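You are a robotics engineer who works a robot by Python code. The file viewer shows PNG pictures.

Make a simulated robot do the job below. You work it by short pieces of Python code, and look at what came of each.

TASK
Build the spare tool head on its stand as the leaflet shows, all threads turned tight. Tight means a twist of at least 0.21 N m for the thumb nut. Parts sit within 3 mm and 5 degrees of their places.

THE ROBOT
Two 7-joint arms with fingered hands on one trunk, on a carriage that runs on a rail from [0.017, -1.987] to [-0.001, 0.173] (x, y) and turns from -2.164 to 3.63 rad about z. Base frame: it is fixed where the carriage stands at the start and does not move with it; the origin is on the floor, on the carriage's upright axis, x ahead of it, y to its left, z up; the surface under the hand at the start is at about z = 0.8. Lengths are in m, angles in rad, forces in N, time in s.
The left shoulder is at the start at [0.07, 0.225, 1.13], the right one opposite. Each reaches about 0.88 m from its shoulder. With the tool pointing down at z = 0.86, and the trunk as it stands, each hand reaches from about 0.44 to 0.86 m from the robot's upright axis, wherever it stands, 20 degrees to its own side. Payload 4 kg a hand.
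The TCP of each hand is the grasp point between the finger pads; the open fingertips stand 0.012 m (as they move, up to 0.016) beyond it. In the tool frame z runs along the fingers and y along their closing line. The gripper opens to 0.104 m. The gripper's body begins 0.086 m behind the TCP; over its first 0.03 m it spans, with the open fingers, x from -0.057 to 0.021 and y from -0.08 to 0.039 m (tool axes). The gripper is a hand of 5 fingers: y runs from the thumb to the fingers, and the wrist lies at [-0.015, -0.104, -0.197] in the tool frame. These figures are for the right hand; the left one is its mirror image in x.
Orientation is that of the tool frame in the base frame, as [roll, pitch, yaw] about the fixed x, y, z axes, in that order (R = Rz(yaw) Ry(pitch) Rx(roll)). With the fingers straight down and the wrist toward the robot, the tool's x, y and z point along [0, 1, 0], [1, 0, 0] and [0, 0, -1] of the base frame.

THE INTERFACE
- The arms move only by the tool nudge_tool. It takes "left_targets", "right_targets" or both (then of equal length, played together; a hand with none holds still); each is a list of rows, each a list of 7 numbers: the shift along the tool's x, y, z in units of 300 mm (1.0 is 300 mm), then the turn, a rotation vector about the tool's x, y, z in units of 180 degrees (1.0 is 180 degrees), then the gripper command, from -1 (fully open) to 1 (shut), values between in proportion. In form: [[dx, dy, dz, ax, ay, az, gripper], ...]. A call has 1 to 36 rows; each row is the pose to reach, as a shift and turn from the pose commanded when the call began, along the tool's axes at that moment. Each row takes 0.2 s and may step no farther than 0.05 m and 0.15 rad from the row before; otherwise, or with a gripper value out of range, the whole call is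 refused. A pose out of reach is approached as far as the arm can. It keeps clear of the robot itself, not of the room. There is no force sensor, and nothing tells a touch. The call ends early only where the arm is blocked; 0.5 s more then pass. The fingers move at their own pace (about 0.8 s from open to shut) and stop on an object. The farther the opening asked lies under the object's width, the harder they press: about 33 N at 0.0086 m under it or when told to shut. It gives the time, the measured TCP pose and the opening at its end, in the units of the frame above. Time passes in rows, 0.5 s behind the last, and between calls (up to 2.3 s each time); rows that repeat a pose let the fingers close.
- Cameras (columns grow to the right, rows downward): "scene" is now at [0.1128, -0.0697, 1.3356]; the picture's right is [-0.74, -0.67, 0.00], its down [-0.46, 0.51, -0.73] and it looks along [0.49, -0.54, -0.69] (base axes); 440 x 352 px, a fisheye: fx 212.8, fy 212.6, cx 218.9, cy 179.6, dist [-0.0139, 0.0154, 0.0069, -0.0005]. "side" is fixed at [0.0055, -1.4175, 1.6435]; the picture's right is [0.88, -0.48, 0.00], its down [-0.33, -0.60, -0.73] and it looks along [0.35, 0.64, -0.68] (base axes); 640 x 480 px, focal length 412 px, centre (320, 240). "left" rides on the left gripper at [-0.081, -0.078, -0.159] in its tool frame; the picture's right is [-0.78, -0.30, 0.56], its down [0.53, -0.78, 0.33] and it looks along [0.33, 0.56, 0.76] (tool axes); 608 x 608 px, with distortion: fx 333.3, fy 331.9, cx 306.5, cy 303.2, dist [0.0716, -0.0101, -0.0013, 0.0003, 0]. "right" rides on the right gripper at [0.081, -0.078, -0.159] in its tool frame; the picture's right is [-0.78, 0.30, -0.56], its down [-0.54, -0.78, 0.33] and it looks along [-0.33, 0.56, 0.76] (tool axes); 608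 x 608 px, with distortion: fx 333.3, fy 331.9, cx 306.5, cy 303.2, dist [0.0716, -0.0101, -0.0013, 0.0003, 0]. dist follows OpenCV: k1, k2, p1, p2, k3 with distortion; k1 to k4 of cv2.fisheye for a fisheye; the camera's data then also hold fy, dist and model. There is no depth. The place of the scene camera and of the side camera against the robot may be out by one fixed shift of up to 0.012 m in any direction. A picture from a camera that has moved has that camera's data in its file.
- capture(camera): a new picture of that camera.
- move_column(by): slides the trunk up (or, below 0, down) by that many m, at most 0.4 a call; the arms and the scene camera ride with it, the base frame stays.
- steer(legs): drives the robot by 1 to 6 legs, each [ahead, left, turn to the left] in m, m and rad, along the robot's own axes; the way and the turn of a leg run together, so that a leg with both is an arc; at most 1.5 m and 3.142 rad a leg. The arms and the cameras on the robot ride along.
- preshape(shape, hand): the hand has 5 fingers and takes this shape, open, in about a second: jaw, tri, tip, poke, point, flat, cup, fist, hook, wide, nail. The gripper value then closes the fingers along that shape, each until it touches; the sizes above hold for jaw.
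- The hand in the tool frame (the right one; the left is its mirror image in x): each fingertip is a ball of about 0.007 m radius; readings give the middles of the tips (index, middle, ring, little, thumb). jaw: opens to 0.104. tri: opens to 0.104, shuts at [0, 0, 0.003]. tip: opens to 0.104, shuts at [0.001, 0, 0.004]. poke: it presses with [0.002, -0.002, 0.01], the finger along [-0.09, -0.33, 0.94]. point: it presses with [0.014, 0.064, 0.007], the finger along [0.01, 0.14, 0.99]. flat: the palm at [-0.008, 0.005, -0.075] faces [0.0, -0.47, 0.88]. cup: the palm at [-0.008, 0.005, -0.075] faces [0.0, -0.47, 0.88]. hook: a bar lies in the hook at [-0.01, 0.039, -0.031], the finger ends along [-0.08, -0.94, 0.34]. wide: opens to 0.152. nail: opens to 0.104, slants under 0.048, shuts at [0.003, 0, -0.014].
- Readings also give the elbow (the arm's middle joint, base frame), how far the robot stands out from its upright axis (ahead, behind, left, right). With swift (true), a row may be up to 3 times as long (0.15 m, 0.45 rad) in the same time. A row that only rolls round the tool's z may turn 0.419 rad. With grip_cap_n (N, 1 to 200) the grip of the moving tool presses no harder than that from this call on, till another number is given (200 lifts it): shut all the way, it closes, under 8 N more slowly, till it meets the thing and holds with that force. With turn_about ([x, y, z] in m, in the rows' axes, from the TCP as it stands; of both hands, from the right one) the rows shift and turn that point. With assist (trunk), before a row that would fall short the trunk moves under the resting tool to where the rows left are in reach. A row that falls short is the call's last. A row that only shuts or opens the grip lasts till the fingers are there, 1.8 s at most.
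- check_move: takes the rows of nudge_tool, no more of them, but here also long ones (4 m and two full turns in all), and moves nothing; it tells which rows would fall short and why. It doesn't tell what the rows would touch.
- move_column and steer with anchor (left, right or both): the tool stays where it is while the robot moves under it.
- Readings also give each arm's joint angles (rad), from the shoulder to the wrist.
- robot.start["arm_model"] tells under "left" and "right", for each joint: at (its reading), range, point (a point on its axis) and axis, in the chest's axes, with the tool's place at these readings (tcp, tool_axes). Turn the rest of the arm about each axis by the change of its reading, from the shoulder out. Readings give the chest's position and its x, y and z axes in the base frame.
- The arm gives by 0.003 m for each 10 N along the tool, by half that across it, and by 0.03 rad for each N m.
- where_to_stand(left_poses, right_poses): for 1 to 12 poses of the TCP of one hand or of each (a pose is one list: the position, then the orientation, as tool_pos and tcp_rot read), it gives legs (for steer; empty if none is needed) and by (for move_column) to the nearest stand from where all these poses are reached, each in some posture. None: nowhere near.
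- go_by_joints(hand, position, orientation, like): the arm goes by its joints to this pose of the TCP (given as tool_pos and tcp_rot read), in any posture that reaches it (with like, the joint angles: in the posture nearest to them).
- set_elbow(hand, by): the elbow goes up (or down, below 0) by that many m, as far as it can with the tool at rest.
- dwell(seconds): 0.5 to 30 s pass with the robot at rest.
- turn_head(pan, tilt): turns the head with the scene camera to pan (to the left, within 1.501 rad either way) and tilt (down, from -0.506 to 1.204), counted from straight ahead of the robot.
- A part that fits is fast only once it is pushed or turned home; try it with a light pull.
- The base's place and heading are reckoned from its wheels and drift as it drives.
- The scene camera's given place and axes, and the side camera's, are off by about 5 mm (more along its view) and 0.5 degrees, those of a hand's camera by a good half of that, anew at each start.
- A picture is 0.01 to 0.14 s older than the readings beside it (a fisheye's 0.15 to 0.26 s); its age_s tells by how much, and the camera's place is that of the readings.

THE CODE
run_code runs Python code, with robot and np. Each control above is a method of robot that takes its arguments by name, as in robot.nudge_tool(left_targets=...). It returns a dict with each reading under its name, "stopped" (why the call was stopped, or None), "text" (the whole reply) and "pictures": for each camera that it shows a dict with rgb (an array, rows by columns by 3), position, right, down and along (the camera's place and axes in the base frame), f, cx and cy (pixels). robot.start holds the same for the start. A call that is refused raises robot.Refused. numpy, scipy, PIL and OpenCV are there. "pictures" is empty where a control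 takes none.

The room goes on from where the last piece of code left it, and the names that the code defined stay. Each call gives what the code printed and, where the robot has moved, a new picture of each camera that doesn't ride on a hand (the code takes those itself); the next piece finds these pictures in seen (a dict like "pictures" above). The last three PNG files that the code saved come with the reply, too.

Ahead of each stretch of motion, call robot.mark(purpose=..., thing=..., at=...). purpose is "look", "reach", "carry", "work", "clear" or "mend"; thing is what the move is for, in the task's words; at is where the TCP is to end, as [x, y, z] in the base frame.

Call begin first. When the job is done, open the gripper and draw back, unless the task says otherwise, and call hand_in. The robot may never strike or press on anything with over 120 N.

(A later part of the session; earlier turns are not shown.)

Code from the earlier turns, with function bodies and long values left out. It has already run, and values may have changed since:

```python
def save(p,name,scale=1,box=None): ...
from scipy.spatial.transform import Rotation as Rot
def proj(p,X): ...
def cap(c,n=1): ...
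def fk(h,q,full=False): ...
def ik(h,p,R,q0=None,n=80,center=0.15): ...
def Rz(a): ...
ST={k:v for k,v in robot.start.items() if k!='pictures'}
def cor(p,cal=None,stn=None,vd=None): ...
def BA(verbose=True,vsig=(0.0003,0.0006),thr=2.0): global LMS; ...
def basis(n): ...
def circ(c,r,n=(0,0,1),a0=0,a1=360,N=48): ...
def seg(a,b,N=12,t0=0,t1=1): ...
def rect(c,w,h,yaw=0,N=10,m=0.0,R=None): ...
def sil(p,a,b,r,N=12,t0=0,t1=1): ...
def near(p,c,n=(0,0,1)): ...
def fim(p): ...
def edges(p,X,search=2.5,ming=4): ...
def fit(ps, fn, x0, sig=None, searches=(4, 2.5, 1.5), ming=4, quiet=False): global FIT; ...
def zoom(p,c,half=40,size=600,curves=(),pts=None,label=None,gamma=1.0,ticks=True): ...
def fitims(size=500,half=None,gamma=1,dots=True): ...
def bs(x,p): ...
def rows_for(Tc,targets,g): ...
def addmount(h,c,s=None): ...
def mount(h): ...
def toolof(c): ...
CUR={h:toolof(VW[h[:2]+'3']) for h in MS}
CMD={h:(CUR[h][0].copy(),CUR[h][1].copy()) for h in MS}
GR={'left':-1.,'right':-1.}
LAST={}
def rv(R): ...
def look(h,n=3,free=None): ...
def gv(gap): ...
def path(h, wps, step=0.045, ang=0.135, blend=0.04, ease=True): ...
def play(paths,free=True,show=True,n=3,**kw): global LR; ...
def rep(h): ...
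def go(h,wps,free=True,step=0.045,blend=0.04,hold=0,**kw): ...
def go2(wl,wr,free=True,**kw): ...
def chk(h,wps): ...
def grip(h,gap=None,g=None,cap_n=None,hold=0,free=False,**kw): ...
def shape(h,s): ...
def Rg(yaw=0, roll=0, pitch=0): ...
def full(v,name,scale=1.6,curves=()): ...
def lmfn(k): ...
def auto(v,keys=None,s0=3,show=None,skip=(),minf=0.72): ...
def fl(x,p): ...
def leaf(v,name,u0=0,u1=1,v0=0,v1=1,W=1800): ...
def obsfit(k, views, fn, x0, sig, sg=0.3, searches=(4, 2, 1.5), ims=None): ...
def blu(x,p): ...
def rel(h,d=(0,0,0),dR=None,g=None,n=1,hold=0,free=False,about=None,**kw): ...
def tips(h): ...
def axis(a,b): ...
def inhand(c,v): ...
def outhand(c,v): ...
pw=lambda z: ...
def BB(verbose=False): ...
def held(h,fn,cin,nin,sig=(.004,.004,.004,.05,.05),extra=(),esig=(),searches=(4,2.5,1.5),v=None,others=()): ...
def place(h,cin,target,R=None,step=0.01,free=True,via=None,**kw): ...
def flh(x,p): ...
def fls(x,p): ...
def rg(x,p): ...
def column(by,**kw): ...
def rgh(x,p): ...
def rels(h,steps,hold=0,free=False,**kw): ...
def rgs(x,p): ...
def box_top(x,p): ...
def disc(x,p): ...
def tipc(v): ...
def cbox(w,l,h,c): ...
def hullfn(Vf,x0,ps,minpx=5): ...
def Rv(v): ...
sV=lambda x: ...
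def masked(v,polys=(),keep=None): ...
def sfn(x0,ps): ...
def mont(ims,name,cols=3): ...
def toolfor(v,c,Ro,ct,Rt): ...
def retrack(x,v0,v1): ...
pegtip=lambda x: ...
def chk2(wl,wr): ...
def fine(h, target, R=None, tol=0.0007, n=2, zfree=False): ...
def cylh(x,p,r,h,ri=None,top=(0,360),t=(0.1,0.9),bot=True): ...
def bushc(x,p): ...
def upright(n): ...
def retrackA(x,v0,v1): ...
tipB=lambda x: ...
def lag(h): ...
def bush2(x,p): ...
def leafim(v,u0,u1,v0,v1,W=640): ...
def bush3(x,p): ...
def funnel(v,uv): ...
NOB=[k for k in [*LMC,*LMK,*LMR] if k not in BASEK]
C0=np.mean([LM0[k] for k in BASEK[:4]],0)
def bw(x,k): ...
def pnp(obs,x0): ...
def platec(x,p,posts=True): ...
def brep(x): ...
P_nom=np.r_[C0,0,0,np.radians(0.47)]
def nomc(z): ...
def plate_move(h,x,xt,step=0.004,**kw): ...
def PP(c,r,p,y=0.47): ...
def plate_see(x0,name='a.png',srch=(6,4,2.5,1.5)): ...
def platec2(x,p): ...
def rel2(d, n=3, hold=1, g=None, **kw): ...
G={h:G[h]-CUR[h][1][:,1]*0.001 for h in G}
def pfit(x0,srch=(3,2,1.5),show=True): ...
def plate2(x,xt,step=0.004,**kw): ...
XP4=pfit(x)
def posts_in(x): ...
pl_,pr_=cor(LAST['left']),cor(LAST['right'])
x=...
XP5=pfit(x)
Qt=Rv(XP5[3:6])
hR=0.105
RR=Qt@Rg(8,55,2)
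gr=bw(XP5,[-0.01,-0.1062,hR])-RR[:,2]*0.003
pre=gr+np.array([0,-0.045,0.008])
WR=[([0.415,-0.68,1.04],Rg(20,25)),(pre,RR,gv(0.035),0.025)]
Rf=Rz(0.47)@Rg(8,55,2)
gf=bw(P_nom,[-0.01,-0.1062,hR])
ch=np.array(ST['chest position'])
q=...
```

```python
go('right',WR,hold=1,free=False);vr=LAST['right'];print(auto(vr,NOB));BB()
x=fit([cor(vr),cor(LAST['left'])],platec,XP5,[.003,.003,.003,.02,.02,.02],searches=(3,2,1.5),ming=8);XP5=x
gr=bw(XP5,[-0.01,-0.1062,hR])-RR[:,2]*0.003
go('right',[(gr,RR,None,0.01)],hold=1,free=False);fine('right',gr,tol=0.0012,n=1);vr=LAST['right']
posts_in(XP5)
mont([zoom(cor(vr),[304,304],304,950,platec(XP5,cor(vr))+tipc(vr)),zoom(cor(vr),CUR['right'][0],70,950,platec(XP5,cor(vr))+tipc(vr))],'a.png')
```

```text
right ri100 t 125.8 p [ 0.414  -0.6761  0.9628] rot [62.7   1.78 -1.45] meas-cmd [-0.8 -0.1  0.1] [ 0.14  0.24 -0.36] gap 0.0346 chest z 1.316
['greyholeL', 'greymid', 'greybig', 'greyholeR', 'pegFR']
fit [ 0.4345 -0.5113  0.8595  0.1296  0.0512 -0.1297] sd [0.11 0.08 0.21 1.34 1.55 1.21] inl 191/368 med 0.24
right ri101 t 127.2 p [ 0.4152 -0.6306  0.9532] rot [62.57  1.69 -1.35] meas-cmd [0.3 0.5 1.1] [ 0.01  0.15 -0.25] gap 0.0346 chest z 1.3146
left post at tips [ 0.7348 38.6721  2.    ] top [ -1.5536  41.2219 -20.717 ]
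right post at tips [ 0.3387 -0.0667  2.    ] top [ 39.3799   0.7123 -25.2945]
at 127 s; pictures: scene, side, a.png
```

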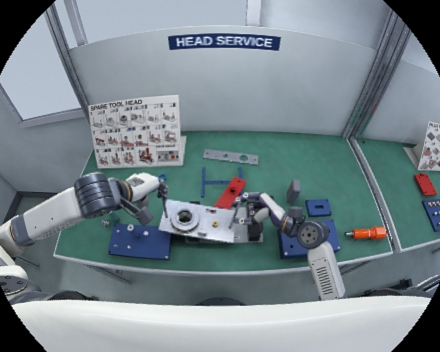

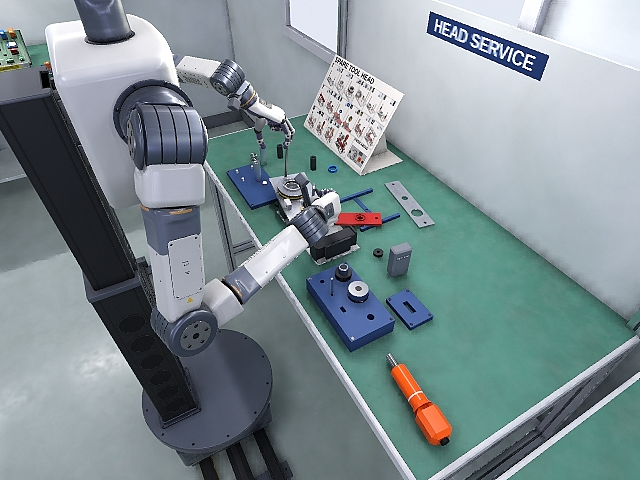

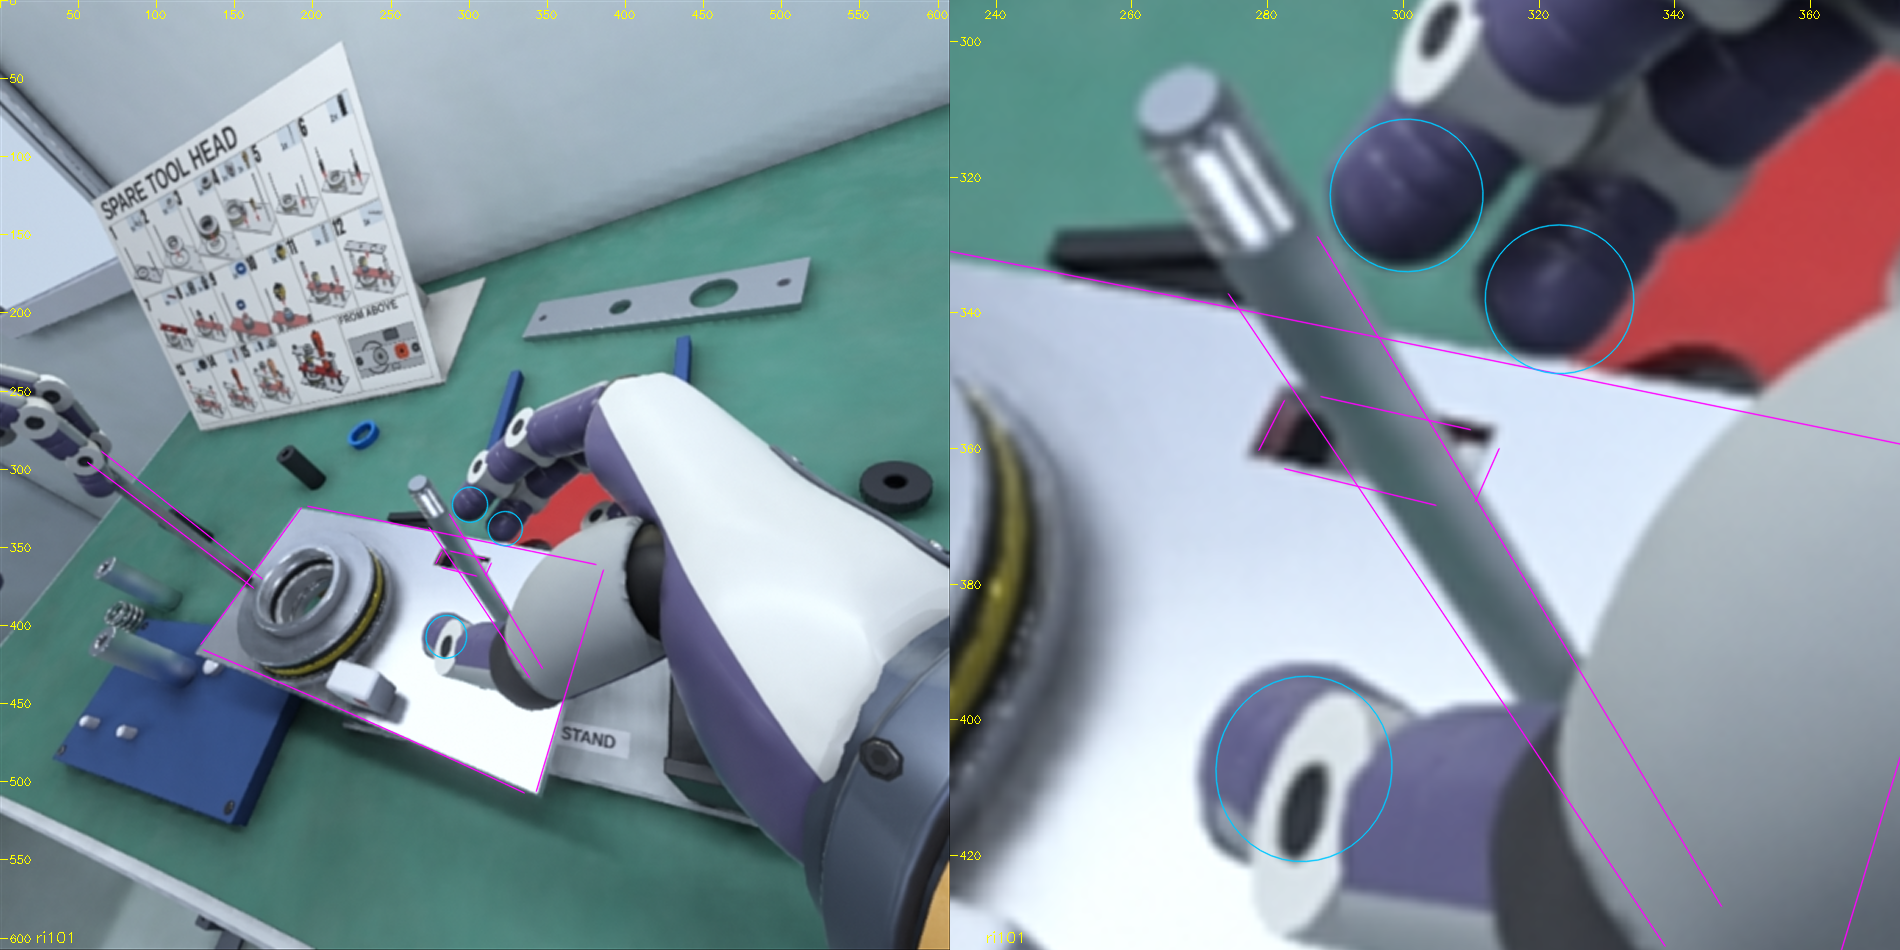

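```python
grip('right',g=1,cap_n=25,hold=2);look('left')
def pfit(x0,srch=(3,2,1.5),show=True):
    vl,vr=LAST['left'],LAST['right'];auto(vl,NOB);auto(vr,NOB);BB();ps=[cor(vl),cor(vr)]
    x=fit(ps,platec,x0,[.003,.003,.003,.02,.02,.02],searches=srch,ming=8);print('centre-nom',np.round((x[:3]-C0)*1000,1),'rpy',np.round(Rot.from_rotvec(x[3:6]).as_euler('xyz',degrees=True),2))
    mont([zoom(p,np.clip(proj(p,x[:3]),200,408),200,950,platec(x,p)+[(q,1) for q in nomc(0)]) for p in ps],'a.png');return x
XP6=pfit(XP5,srch=(5,3,2,1.5));posts_in(XP6)
save(zoom(cor(LAST['right']),CUR['right'][0],60,700,tipc(LAST['right'])),'b.png')
```

```text
right ri102 t 129.4 p [ 0.4135 -0.6291  0.9527] rot [62.56  1.69 -1.36] meas-cmd [-1.3  1.9  0.5] [-0.    0.16 -0.26] gap 0.0 chest z 1.3146
 tips [[0.0081, 0.0063, 0.0036], [-0.0078, 0.0092, 0.0045], [-0.0254, -0.0069, -0.0617], [-0.0364, -0.0061, -0.0674], [0.0003, -0.0072, 0.0026]]
fit [ 0.4337 -0.5126  0.8606  0.1182  0.0521 -0.106 ] sd [0.1  0.08 0.16 1.15 1.5  0.97] inl 222/368 med 0.24
centre-nom [-11.1  83.9   0.1] rpy [ 6.61  3.33 -5.89]
left post at tips [ 0.3297 36.3376  2.    ] top [ -1.7265  38.9675 -21.5738]
right post at tips [-2.6689  3.3802  2.    ] top [ 41.4229   4.4029 -28.0653]
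at 129 s; pictures: scene, side, a.png, b.png
```

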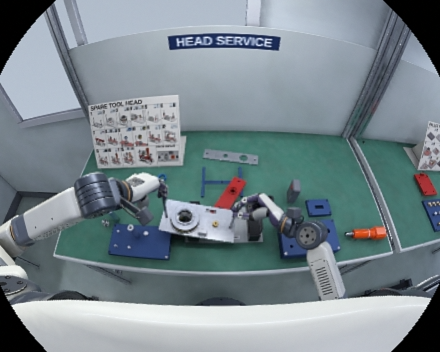

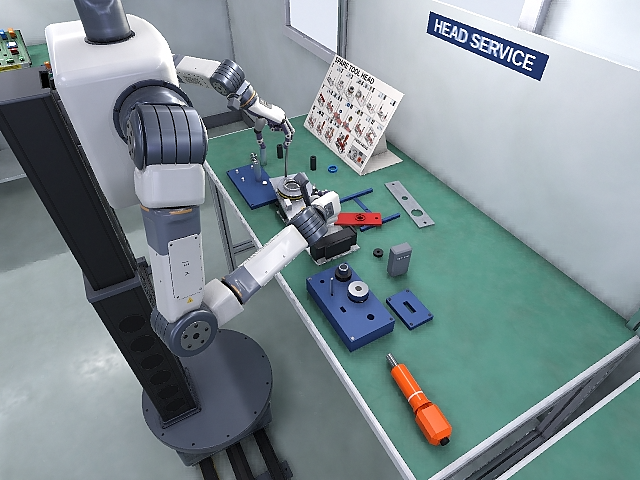

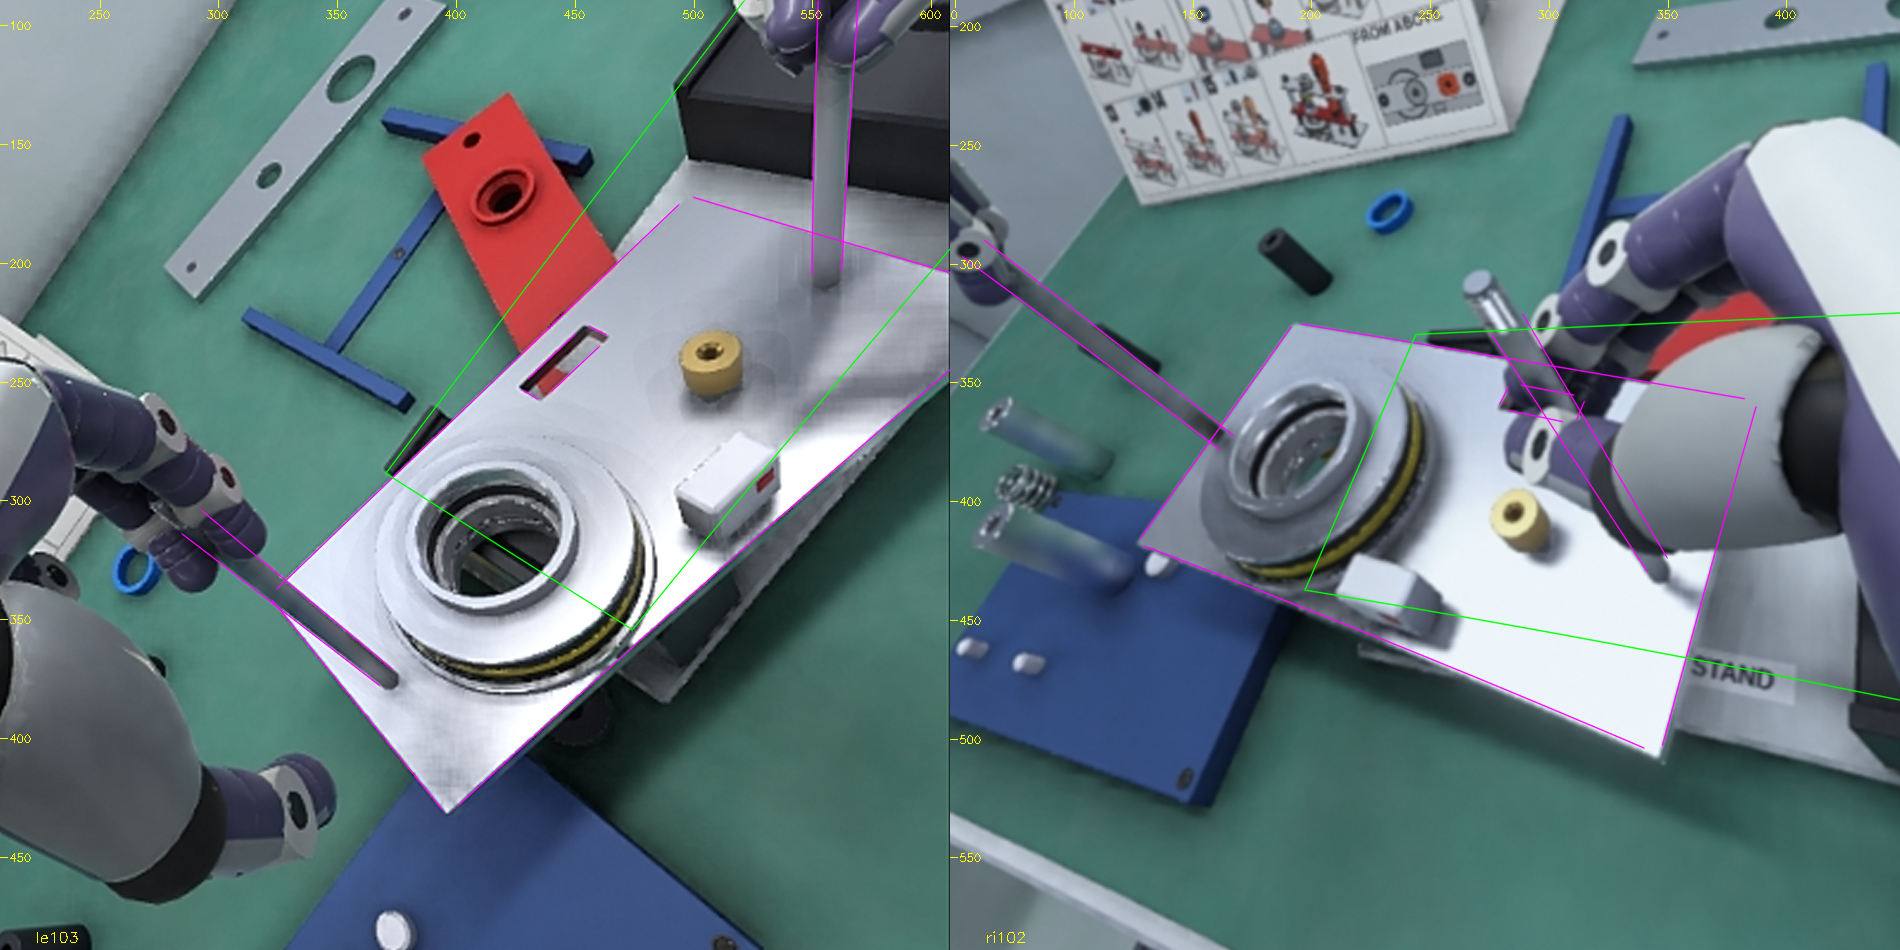

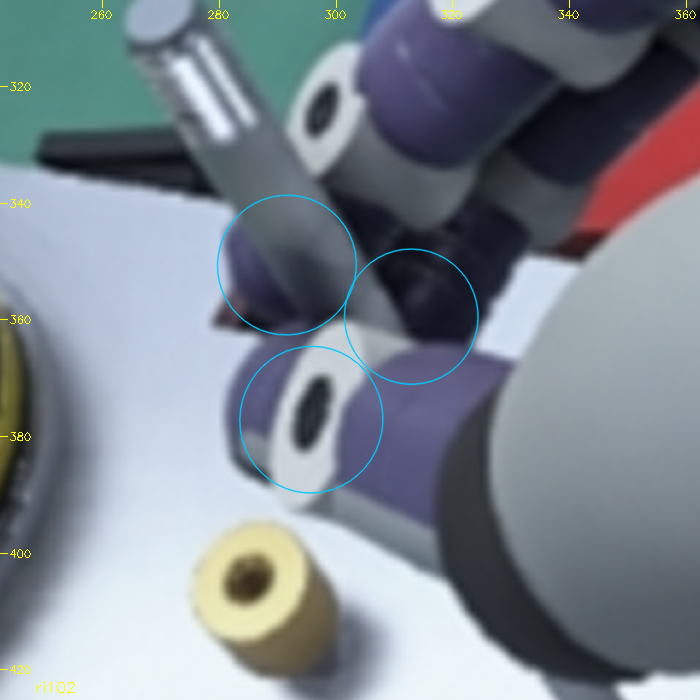

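```python
xt=PP([0.438,-0.520,0.875],0,0,-3)
plate2(XP6,xt)
for h in G: print(tips(h))
XP7=pfit(xt,srch=(8,5,3,1.5));posts_in(XP7)
```

```text
left le104 t 131.5 p [ 0.3995 -0.4009  1.0016] rot [ -5.31  -6.02 -20.31] meas-cmd [ 1.2  2.2 -0.5] [ 0.72  0.51 -0.37] gap 0.0496 chest z 1.3158
right ri105 t 131.5 p [ 0.4211 -0.6252  0.977 ] rot [55.9  -1.17  1.82] meas-cmd [ 0.8  2.6 -1.8] [ 0.19  0.06 -0.15] gap 0.0 chest z 1.3158
[[-0.0091  0.0322  0.0036]
 [ 0.0071  0.0311  0.004 ]
 [ 0.0002 -0.0331  0.0026]]
[[ 0.0085  0.0051  0.0031]
 [-0.0078  0.0092  0.0045]
 [ 0.0009 -0.0051  0.0025]]
fit [ 0.4352 -0.5209  0.8692 -0.0024 -0.0041 -0.0472] sd [0.21 0.1  0.34 1.57 2.35 1.34] inl 99/368 med 0.32
centre-nom [-9.6 75.6  8.7] rpy [-0.13 -0.24 -2.7 ]
left post at tips [-1.6251 32.8076  2.    ] top [ -3.4619  34.83   -17.9869]
right post at tips [-4.7557 -1.452   2.    ] top [ 38.3238  -0.6036 -27.0054]
at 132 s; pictures: scene, side, a.png
```

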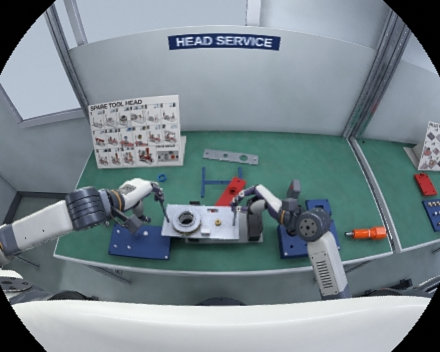

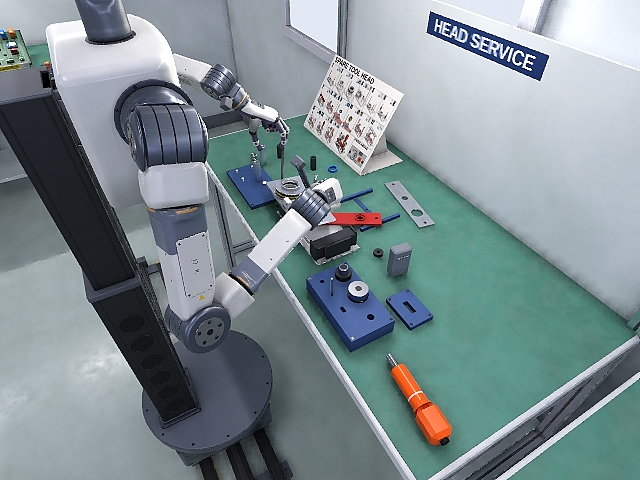

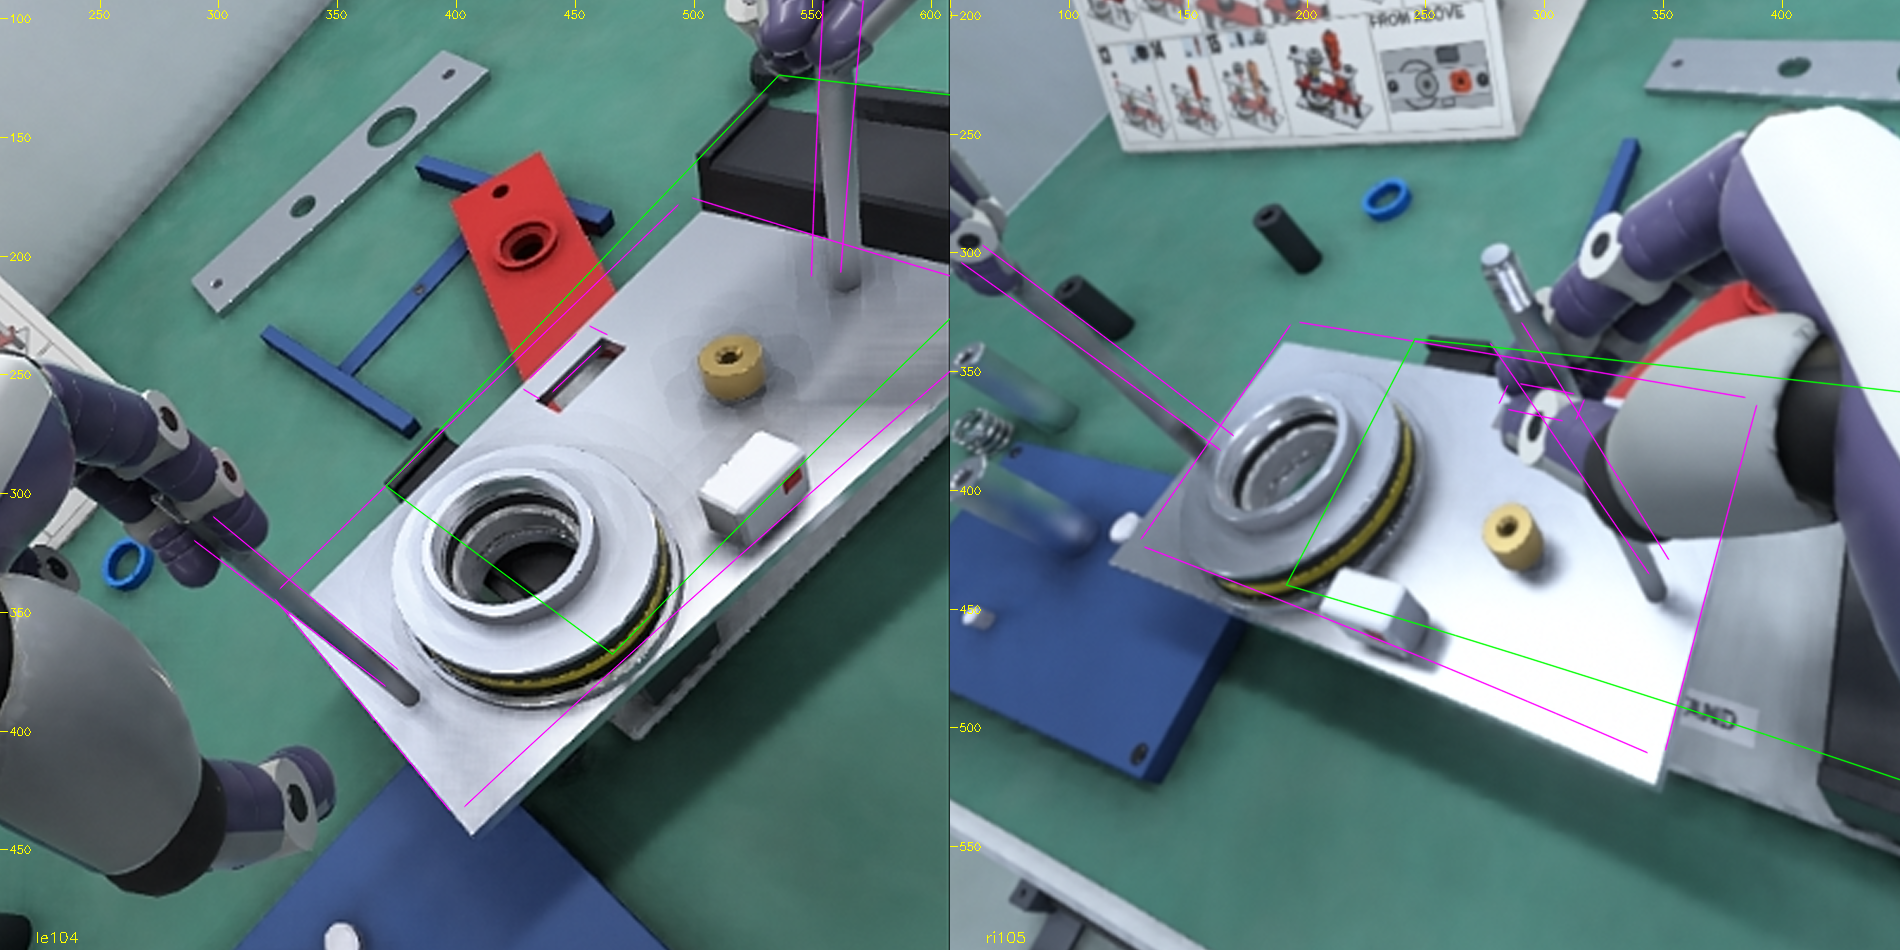

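```python
full('le104','a.png',1.5);full('ri105','b.png',1.5)
cap('side');cap('scene')
```

```text
at 132 s; pictures: a.png, b.png
```

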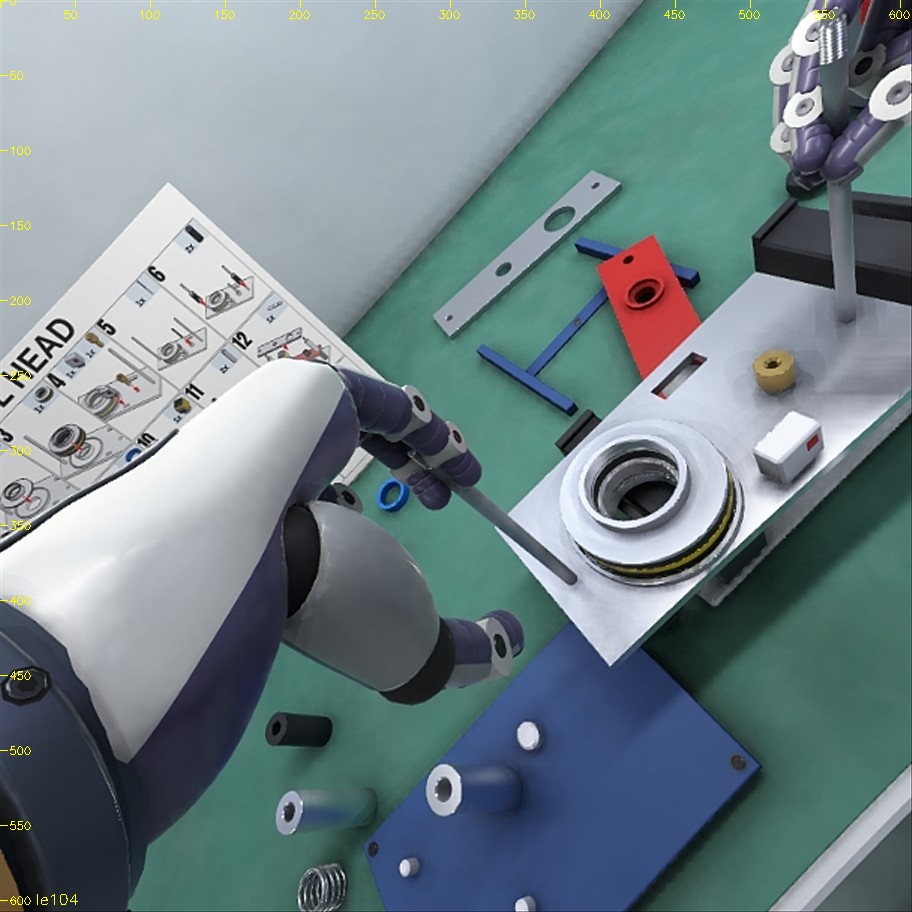

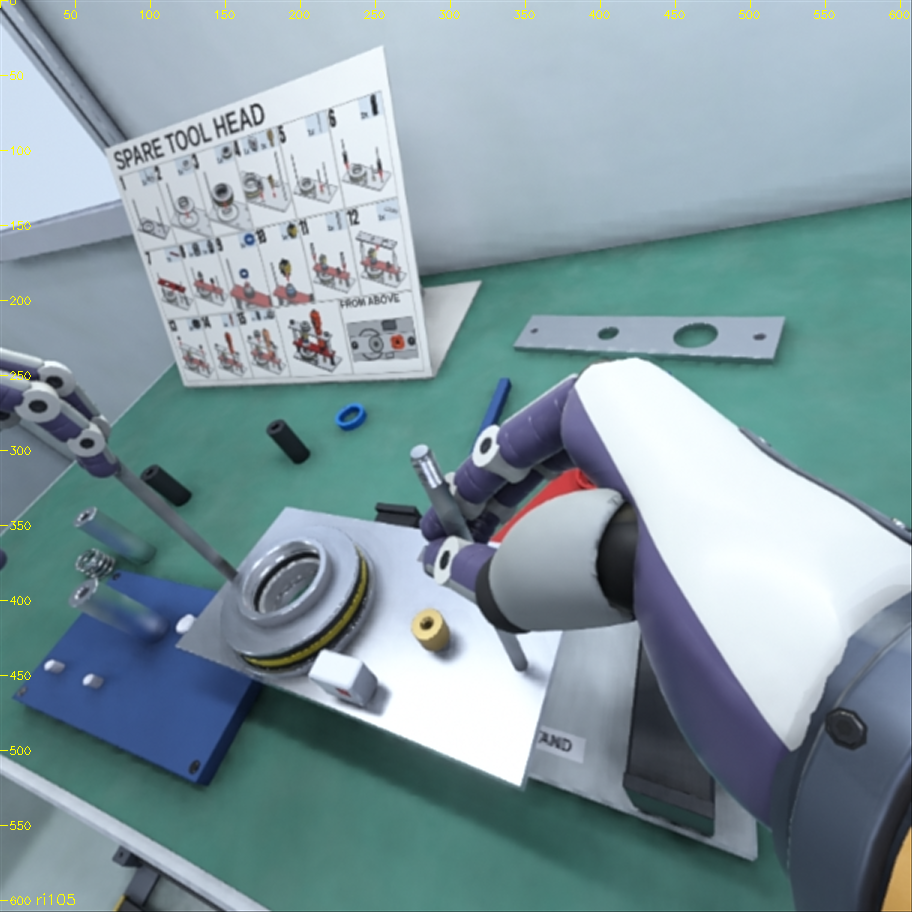

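```python
pl,pr=cor('le104'),cor('ri105')
obs=[(pl,'baseFL',(407,443)),(pl,'baseBR',(504,181)),(pl,'postLbot',(381,386)),(pl,'postRbot',(563,210)),(pl,'slot',(453,250)),(pl,'baseBL',(330,353)),
(pr,'baseBL',(191,338)),(pr,'baseFL',(118,431)),(pr,'baseFR',(349,524)),(pr,'postRbot',(347,444))]
x=pnp(obs,PP([0.43,-0.52,0.875],0,0,-3));brep(x)
x=pfit(x);brep(x);posts_in(x);XP8=x.copy()
print(G)
```

```text
[ 0.6  0.7 -0.4 -0.1  0.9 -0.5  1.8  1.8 -0.   0.2  0.1 -1.7  0.2  0.3 -0.4 -0.2 -1.2 -0.8  0.9 -1.6]
centre [ 0.4265 -0.5215  0.8699] rpy [ 0.06  5.44 -1.68]
  baseFL [ 0.3704 -0.3976  0.8758]
  baseFR [ 0.3632 -0.6419  0.8755]
  baseBL [ 0.4898 -0.4011  0.8644]
  baseBR [ 0.4826 -0.6454  0.8641]
  postRbot [ 0.4134 -0.6274  0.8708]
  postRtop [ 0.4281 -0.628   1.0246]
  postLtop [ 0.4343 -0.4156  1.0248]
fit [ 0.4263 -0.5208  0.8709  0.0035  0.0938 -0.031 ] sd [0.09 0.06 0.15 0.79 1.3  0.77] inl 246/368 med 0.15
centre-nom [-18.4  75.7  10.4] rpy [ 0.12  5.38 -1.77]
centre [ 0.4263 -0.5208  0.8709] rpy [ 0.12  5.38 -1.77]
  baseFL [ 0.3704 -0.3968  0.8767]
  baseFR [ 0.3628 -0.6411  0.8762]
  baseBL [ 0.4899 -0.4005  0.8655]
  baseBR [ 0.4823 -0.6448  0.865 ]
  postRbot [ 0.4131 -0.6266  0.8716]
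  postRtop [ 0.4276 -0.6274  1.0254]
  postLtop [ 0.4342 -0.4151  1.0258]
left post at tips [-1.7092 35.4149  2.    ] top [ -3.1215  39.7579 -19.9766]
right post at tips [-6.4577  1.1258  2.    ] top [ 38.6028   7.3844 -29.0376]
{'left': array([ 0.4112, -0.4266,  1.005 ]), 'right': array([ 0.412 , -0.6381,  0.9778])}
at 132 s; pictures: a.png
```

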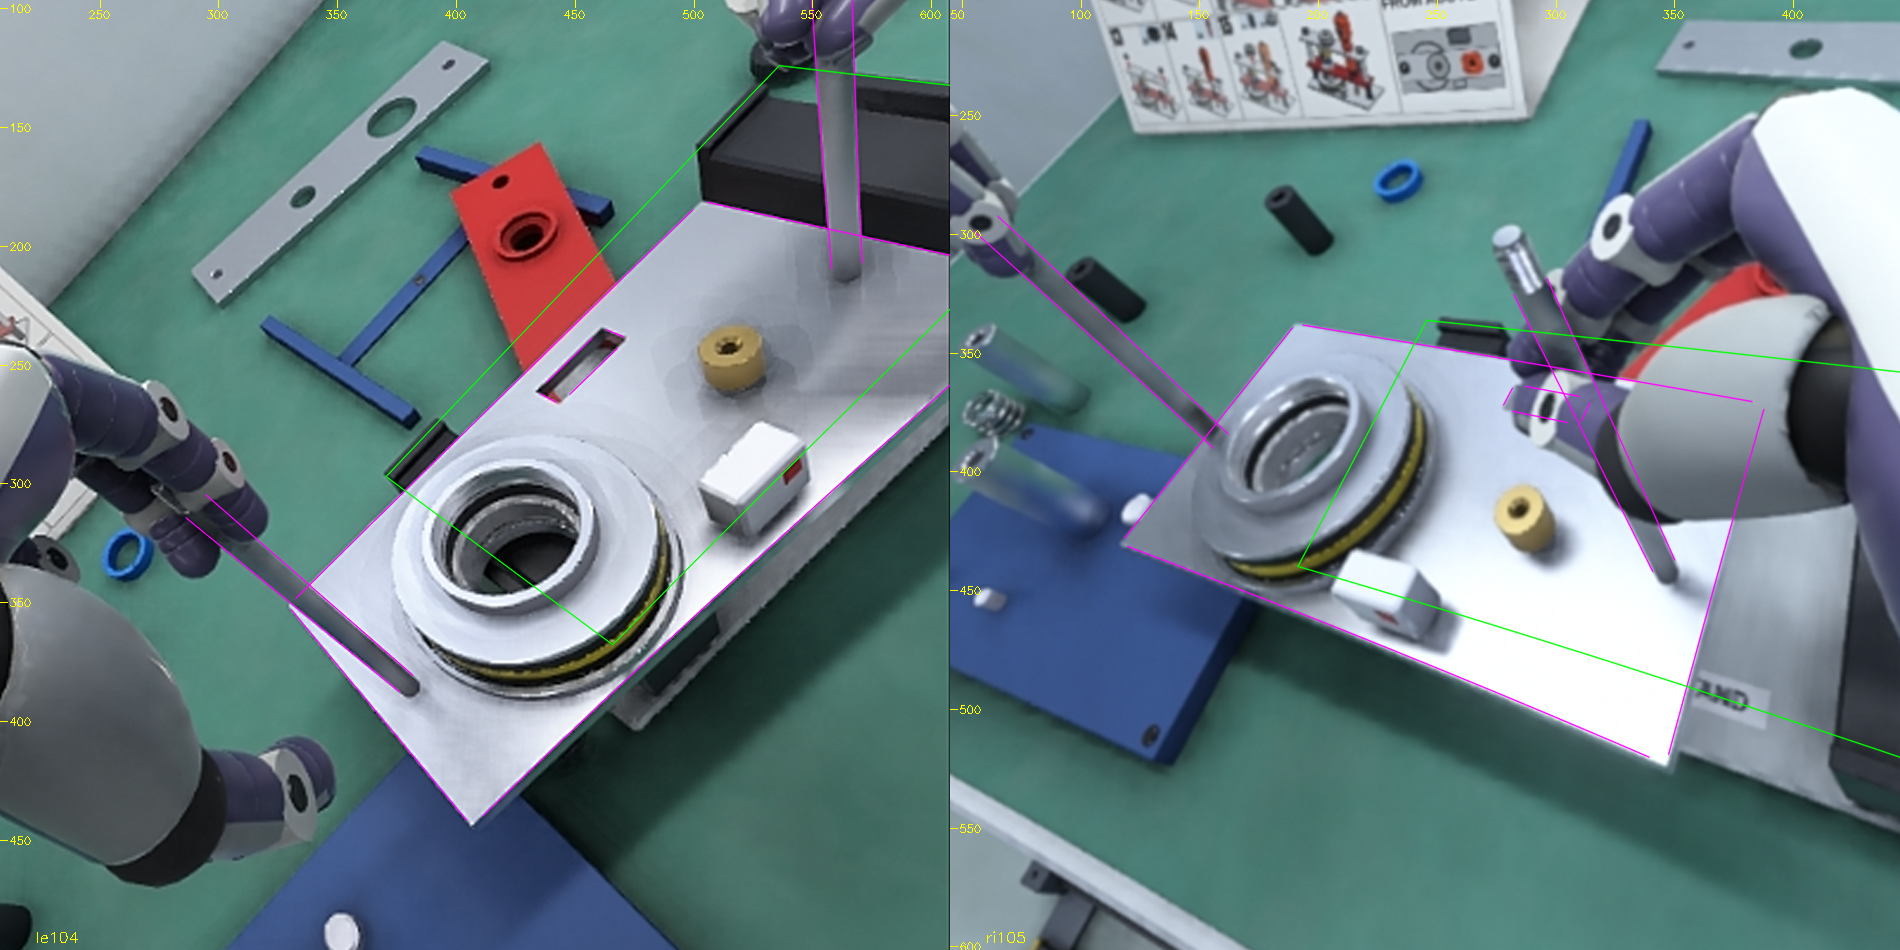

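```python
def plate_path(x,xts,step=0.006,hold=2,hands=('left','right')):
    P_={h:[] for h in hands};X=[x]+list(xts)
    seq=[]
    for a,b in zip(X[:-1],X[1:]):
        n=int(max(np.linalg.norm(b[:3]-a[:3])/step,np.linalg.norm(rv(Rv(b[3:6])@Rv(a[3:6]).T))/1.0))+1
        seq+=[a+(b-a)*i/n for i in range(1,n+1)]
    for h in hands:
        p0,R0=CUR[h];c,Rc=CMD[h]
        for q in seq:
            Q=Rv(q[3:6])@Rv(x[3:6]).T;P_[h].append((c+(q[:3]+Q@(p0-x[:3])-p0),Q@Rc,GR[h]))
        P_[h]+=[P_[h][-1]]*hold
    return P_
def edge_pose(dx,dy,dz,pitch,roll=0,yaw=0.47):
    # plate pose whose back-bottom edge middle is at nominal + (dx,dy,dz)
    e=np.array([0.06,0,-0.0065]);t=bw(P_nom,e)+[dx,dy,dz];x_=PP([0,0,0],roll,pitch,yaw);x_[:3]=t-Rv(x_[3:6])@e;return x_
print(P_nom,rv(Rz(1)))
x1=XP8.copy();x1[:3]+=[0.001,-0.004,0.005]
x2=edge_pose(-0.003,0,0.009,5.4);brep(x2)
P_=plate_path(XP8,[x1,x2]);print(len(P_['left']))
chk2([(P_['left'][-1][0],P_['left'][-1][1])],[(P_['right'][-1][0],P_['right'][-1][1])])
```

```text
[ 0.4448 -0.5965  0.8605  0.      0.      0.0082] [0. 0. 1.]
centre [ 0.4426 -0.5965  0.8751] rpy [0.   5.4  0.47]
  baseFL [ 0.3819 -0.4748  0.8807]
  baseFR [ 0.3839 -0.7192  0.8807]
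  baseBL [ 0.5014 -0.4738  0.8694]
  baseBR [ 0.5034 -0.7182  0.8694]
  postRbot [ 0.4336 -0.7028  0.876 ]
  postRtop [ 0.4481 -0.7027  1.0298]
  postLtop [ 0.4464 -0.4903  1.0298]
17
every row is in reach
at 132 s; pictures: scene, side
```

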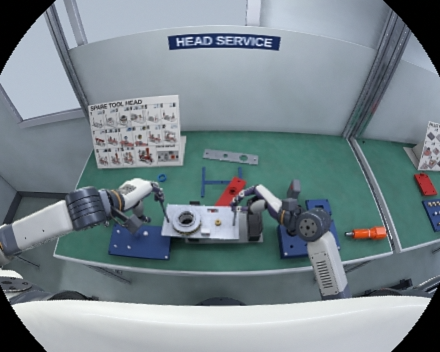

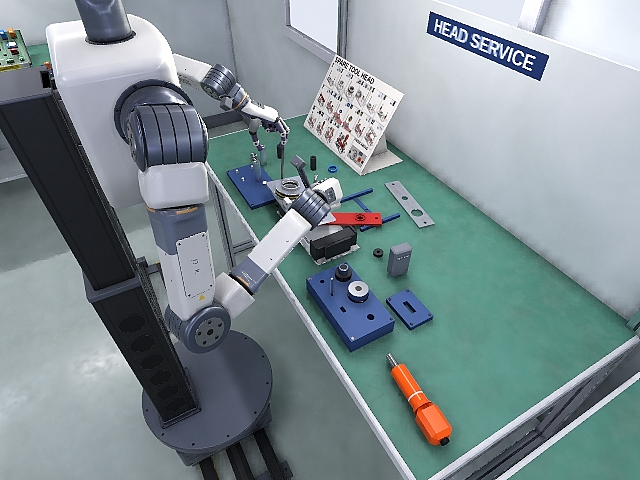

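```python
print(ST['right_elbow'],ST['left_elbow'])
robot.mark(purpose='mend',thing='base plate',at=[float(v) for v in P_['right'][-1][0]])
play(P_,free=False)
x=pfit(x2,srch=(6,4,2,1.5));brep(x);posts_in(x);XP9=x.copy();print(ST['right_elbow'])
```

```text
[0.0259, -0.8984, 0.986] [0.1302, -0.0519, 1.2002]
left le106 t 135.1 p [ 0.41   -0.4774  1.0087] rot [ -5.71  -6.82 -17.78] meas-cmd [0.  2.4 2.6] [ 0.18 -0.12 -0.14] gap 0.0502 chest z 1.3148
right ri107 t 135.1 p [ 0.4415 -0.7027  0.9836] rot [55.32 -1.12  3.85] meas-cmd [0.7 0.7 0.3] [-0.28  0.06 -0.37] gap 0.0 chest z 1.3148
fit [ 0.4431 -0.5961  0.8704  0.0066  0.0663  0.0146] sd [0.21 0.17 0.4  2.1  2.61 1.5 ] inl 68/368 med 0.48
centre-nom [-1.6  0.4  9.9] rpy [0.41 3.79 0.85]
centre [ 0.4431 -0.5961  0.8704] rpy [0.41 3.79 0.85]
  baseFL [ 0.3815 -0.4748  0.8752]
  baseFR [ 0.385  -0.7192  0.8735]
  baseBL [ 0.5012 -0.473   0.8672]
  baseBR [ 0.5048 -0.7174  0.8655]
  postRbot [ 0.4347 -0.7024  0.8703]
  postRtop [ 0.4449 -0.7034  1.0244]
  postLtop [ 0.4419 -0.491   1.0259]
left post at tips [-3.2632 33.6154  2.    ] top [ -4.5076  36.3469 -12.6165]
right post at tips [-3.6782  0.3569  2.    ] top [ 32.9881   4.1957 -23.9515]
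[0.0462, -0.9627, 1.0106]
at 135 s; pictures: scene, side, a.png
```

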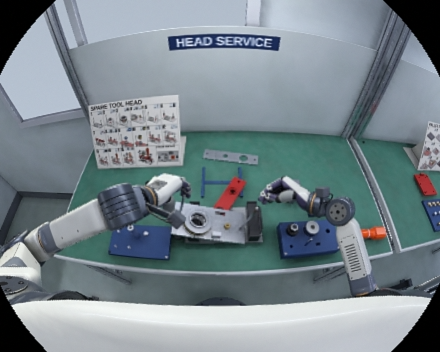

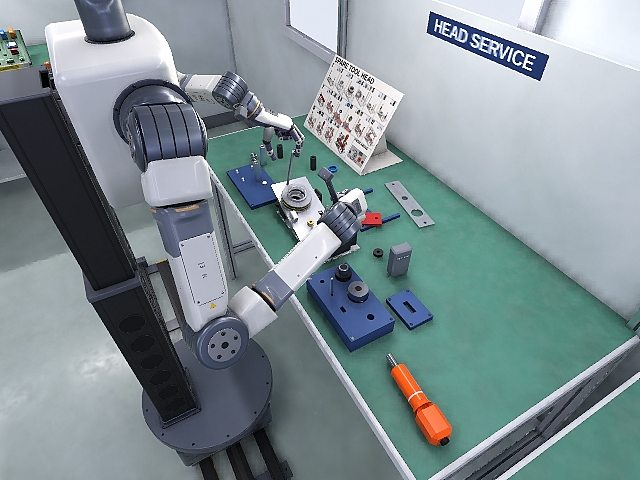

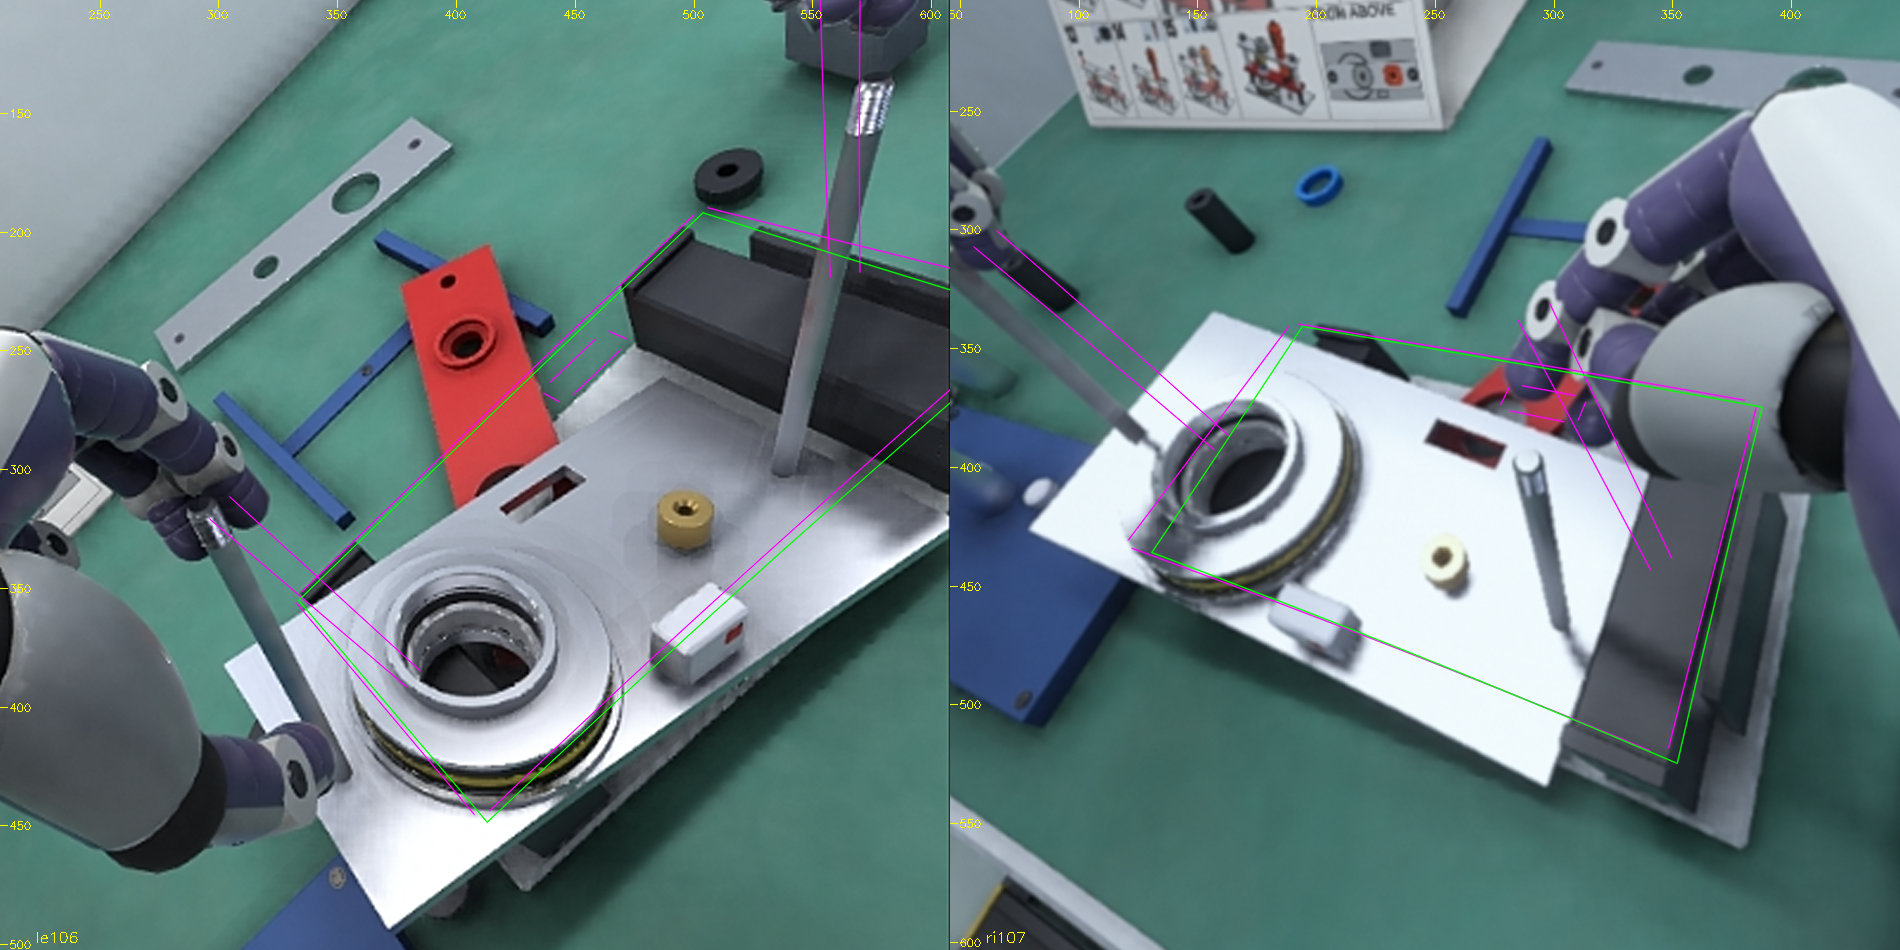

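```python
pl,pr=cor('le106'),cor('ri107')
def z2(u,v,c,half=200,size=950): return (np.array([u,v])*(2*half/size)+np.array(c)-half)
cl=np.clip(proj(pl,XP9[:3]),200,408);cr=np.clip(proj(pr,XP9[:3]),200,408)
L_=lambda u,v:z2(u,v,cl);R_=lambda u,v:z2(u-950,v,cr)
obs=[(pl,'baseFL',L_(390,928)),(pl,'baseBL',L_(226,665)),(pl,'baseBR',L_(665,378)),(pl,'postRbot',L_(785,468)),(pl,'postRtop',L_(880,85)),(pl,'slot',L_(543,494)),
(pr,'baseBL',R_(1213,312)),(pr,'baseFL',R_(1030,527)),(pr,'baseFR',R_(1548,786)),(pr,'postRbot',R_(1565,628)),(pr,'postRtop',R_(1528,462))]
x=pnp(obs,PP([0.42,-0.55,0.86],15,0,0));brep(x)
x=pfit(x);brep(x);posts_in(x);XP9=x.copy()
full('le106','b.png',1.6);full('ri107','c.png',1.6)
print(ST['left_fingertips'],ST['right_fingertips'])
```

```text
[-0.3  0.2 -0.2 -0.2 -0.1 -0.5 -0.4  1.8 -0.4 -1.5  0.7  0.4  1.2  0.3  0.6  1.3 -0.2  0.7 -1.4 -2.3  0.4  0.8]
centre [ 0.4302 -0.5499  0.8482] rpy [15.89  2.98 -0.86]
  baseFL [ 0.3738 -0.4315  0.8847]
  baseFR [ 0.3668 -0.6665  0.8179]
  baseBL [ 0.4936 -0.4333  0.8785]
  baseBR [ 0.4866 -0.6683  0.8116]
  postRbot [ 0.4172 -0.6518  0.8197]
  postRtop [ 0.4243 -0.6943  0.968 ]
  postLtop [ 0.4303 -0.49    1.0261]
fit [ 0.4303 -0.5494  0.8498  0.2795  0.0505 -0.019 ] sd [0.08 0.09 0.17 0.87 1.18 0.67] inl 302/368 med 0.16
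centre-nom [-14.5  47.1 -10.7] rpy [16.    3.01 -0.67]
centre [ 0.4303 -0.5494  0.8498] rpy [16.    3.01 -0.67]
  baseFL [ 0.3735 -0.4313  0.8866]
  baseFR [ 0.3672 -0.6662  0.8193]
  baseBL [ 0.4933 -0.4327  0.8803]
  baseBR [ 0.487  -0.6676  0.813 ]
  postRbot [ 0.4175 -0.6514  0.8211]
  postRtop [ 0.4248 -0.6941  0.9694]
  postLtop [ 0.4303 -0.4899  1.0279]
left post at tips [-0.7322 20.6023  2.    ] top [ -7.3415  25.3067 -15.626 ]
right post at tips [  5.4171 -15.4571   2.    ] top [ -5.8787 -16.3039  15.8941]
[[-0.0091, 0.0322, 0.0036], [0.009, 0.0319, 0.0036], [0.0243, -0.0071, -0.0562], [0.0359, -0.0088, -0.0617], [0.0002, -0.0331, 0.0026]] [[0.0063, -0.002, 0.0001], [-0.0111, -0.0055, -0.0035], [-0.0245, -0.0052, -0.0655], [-0.0372, -0.0052, -0.0705], [-0.0008, 0.0153, -0.0062]]
at 135 s; pictures: a.png, b.png, c.png
```

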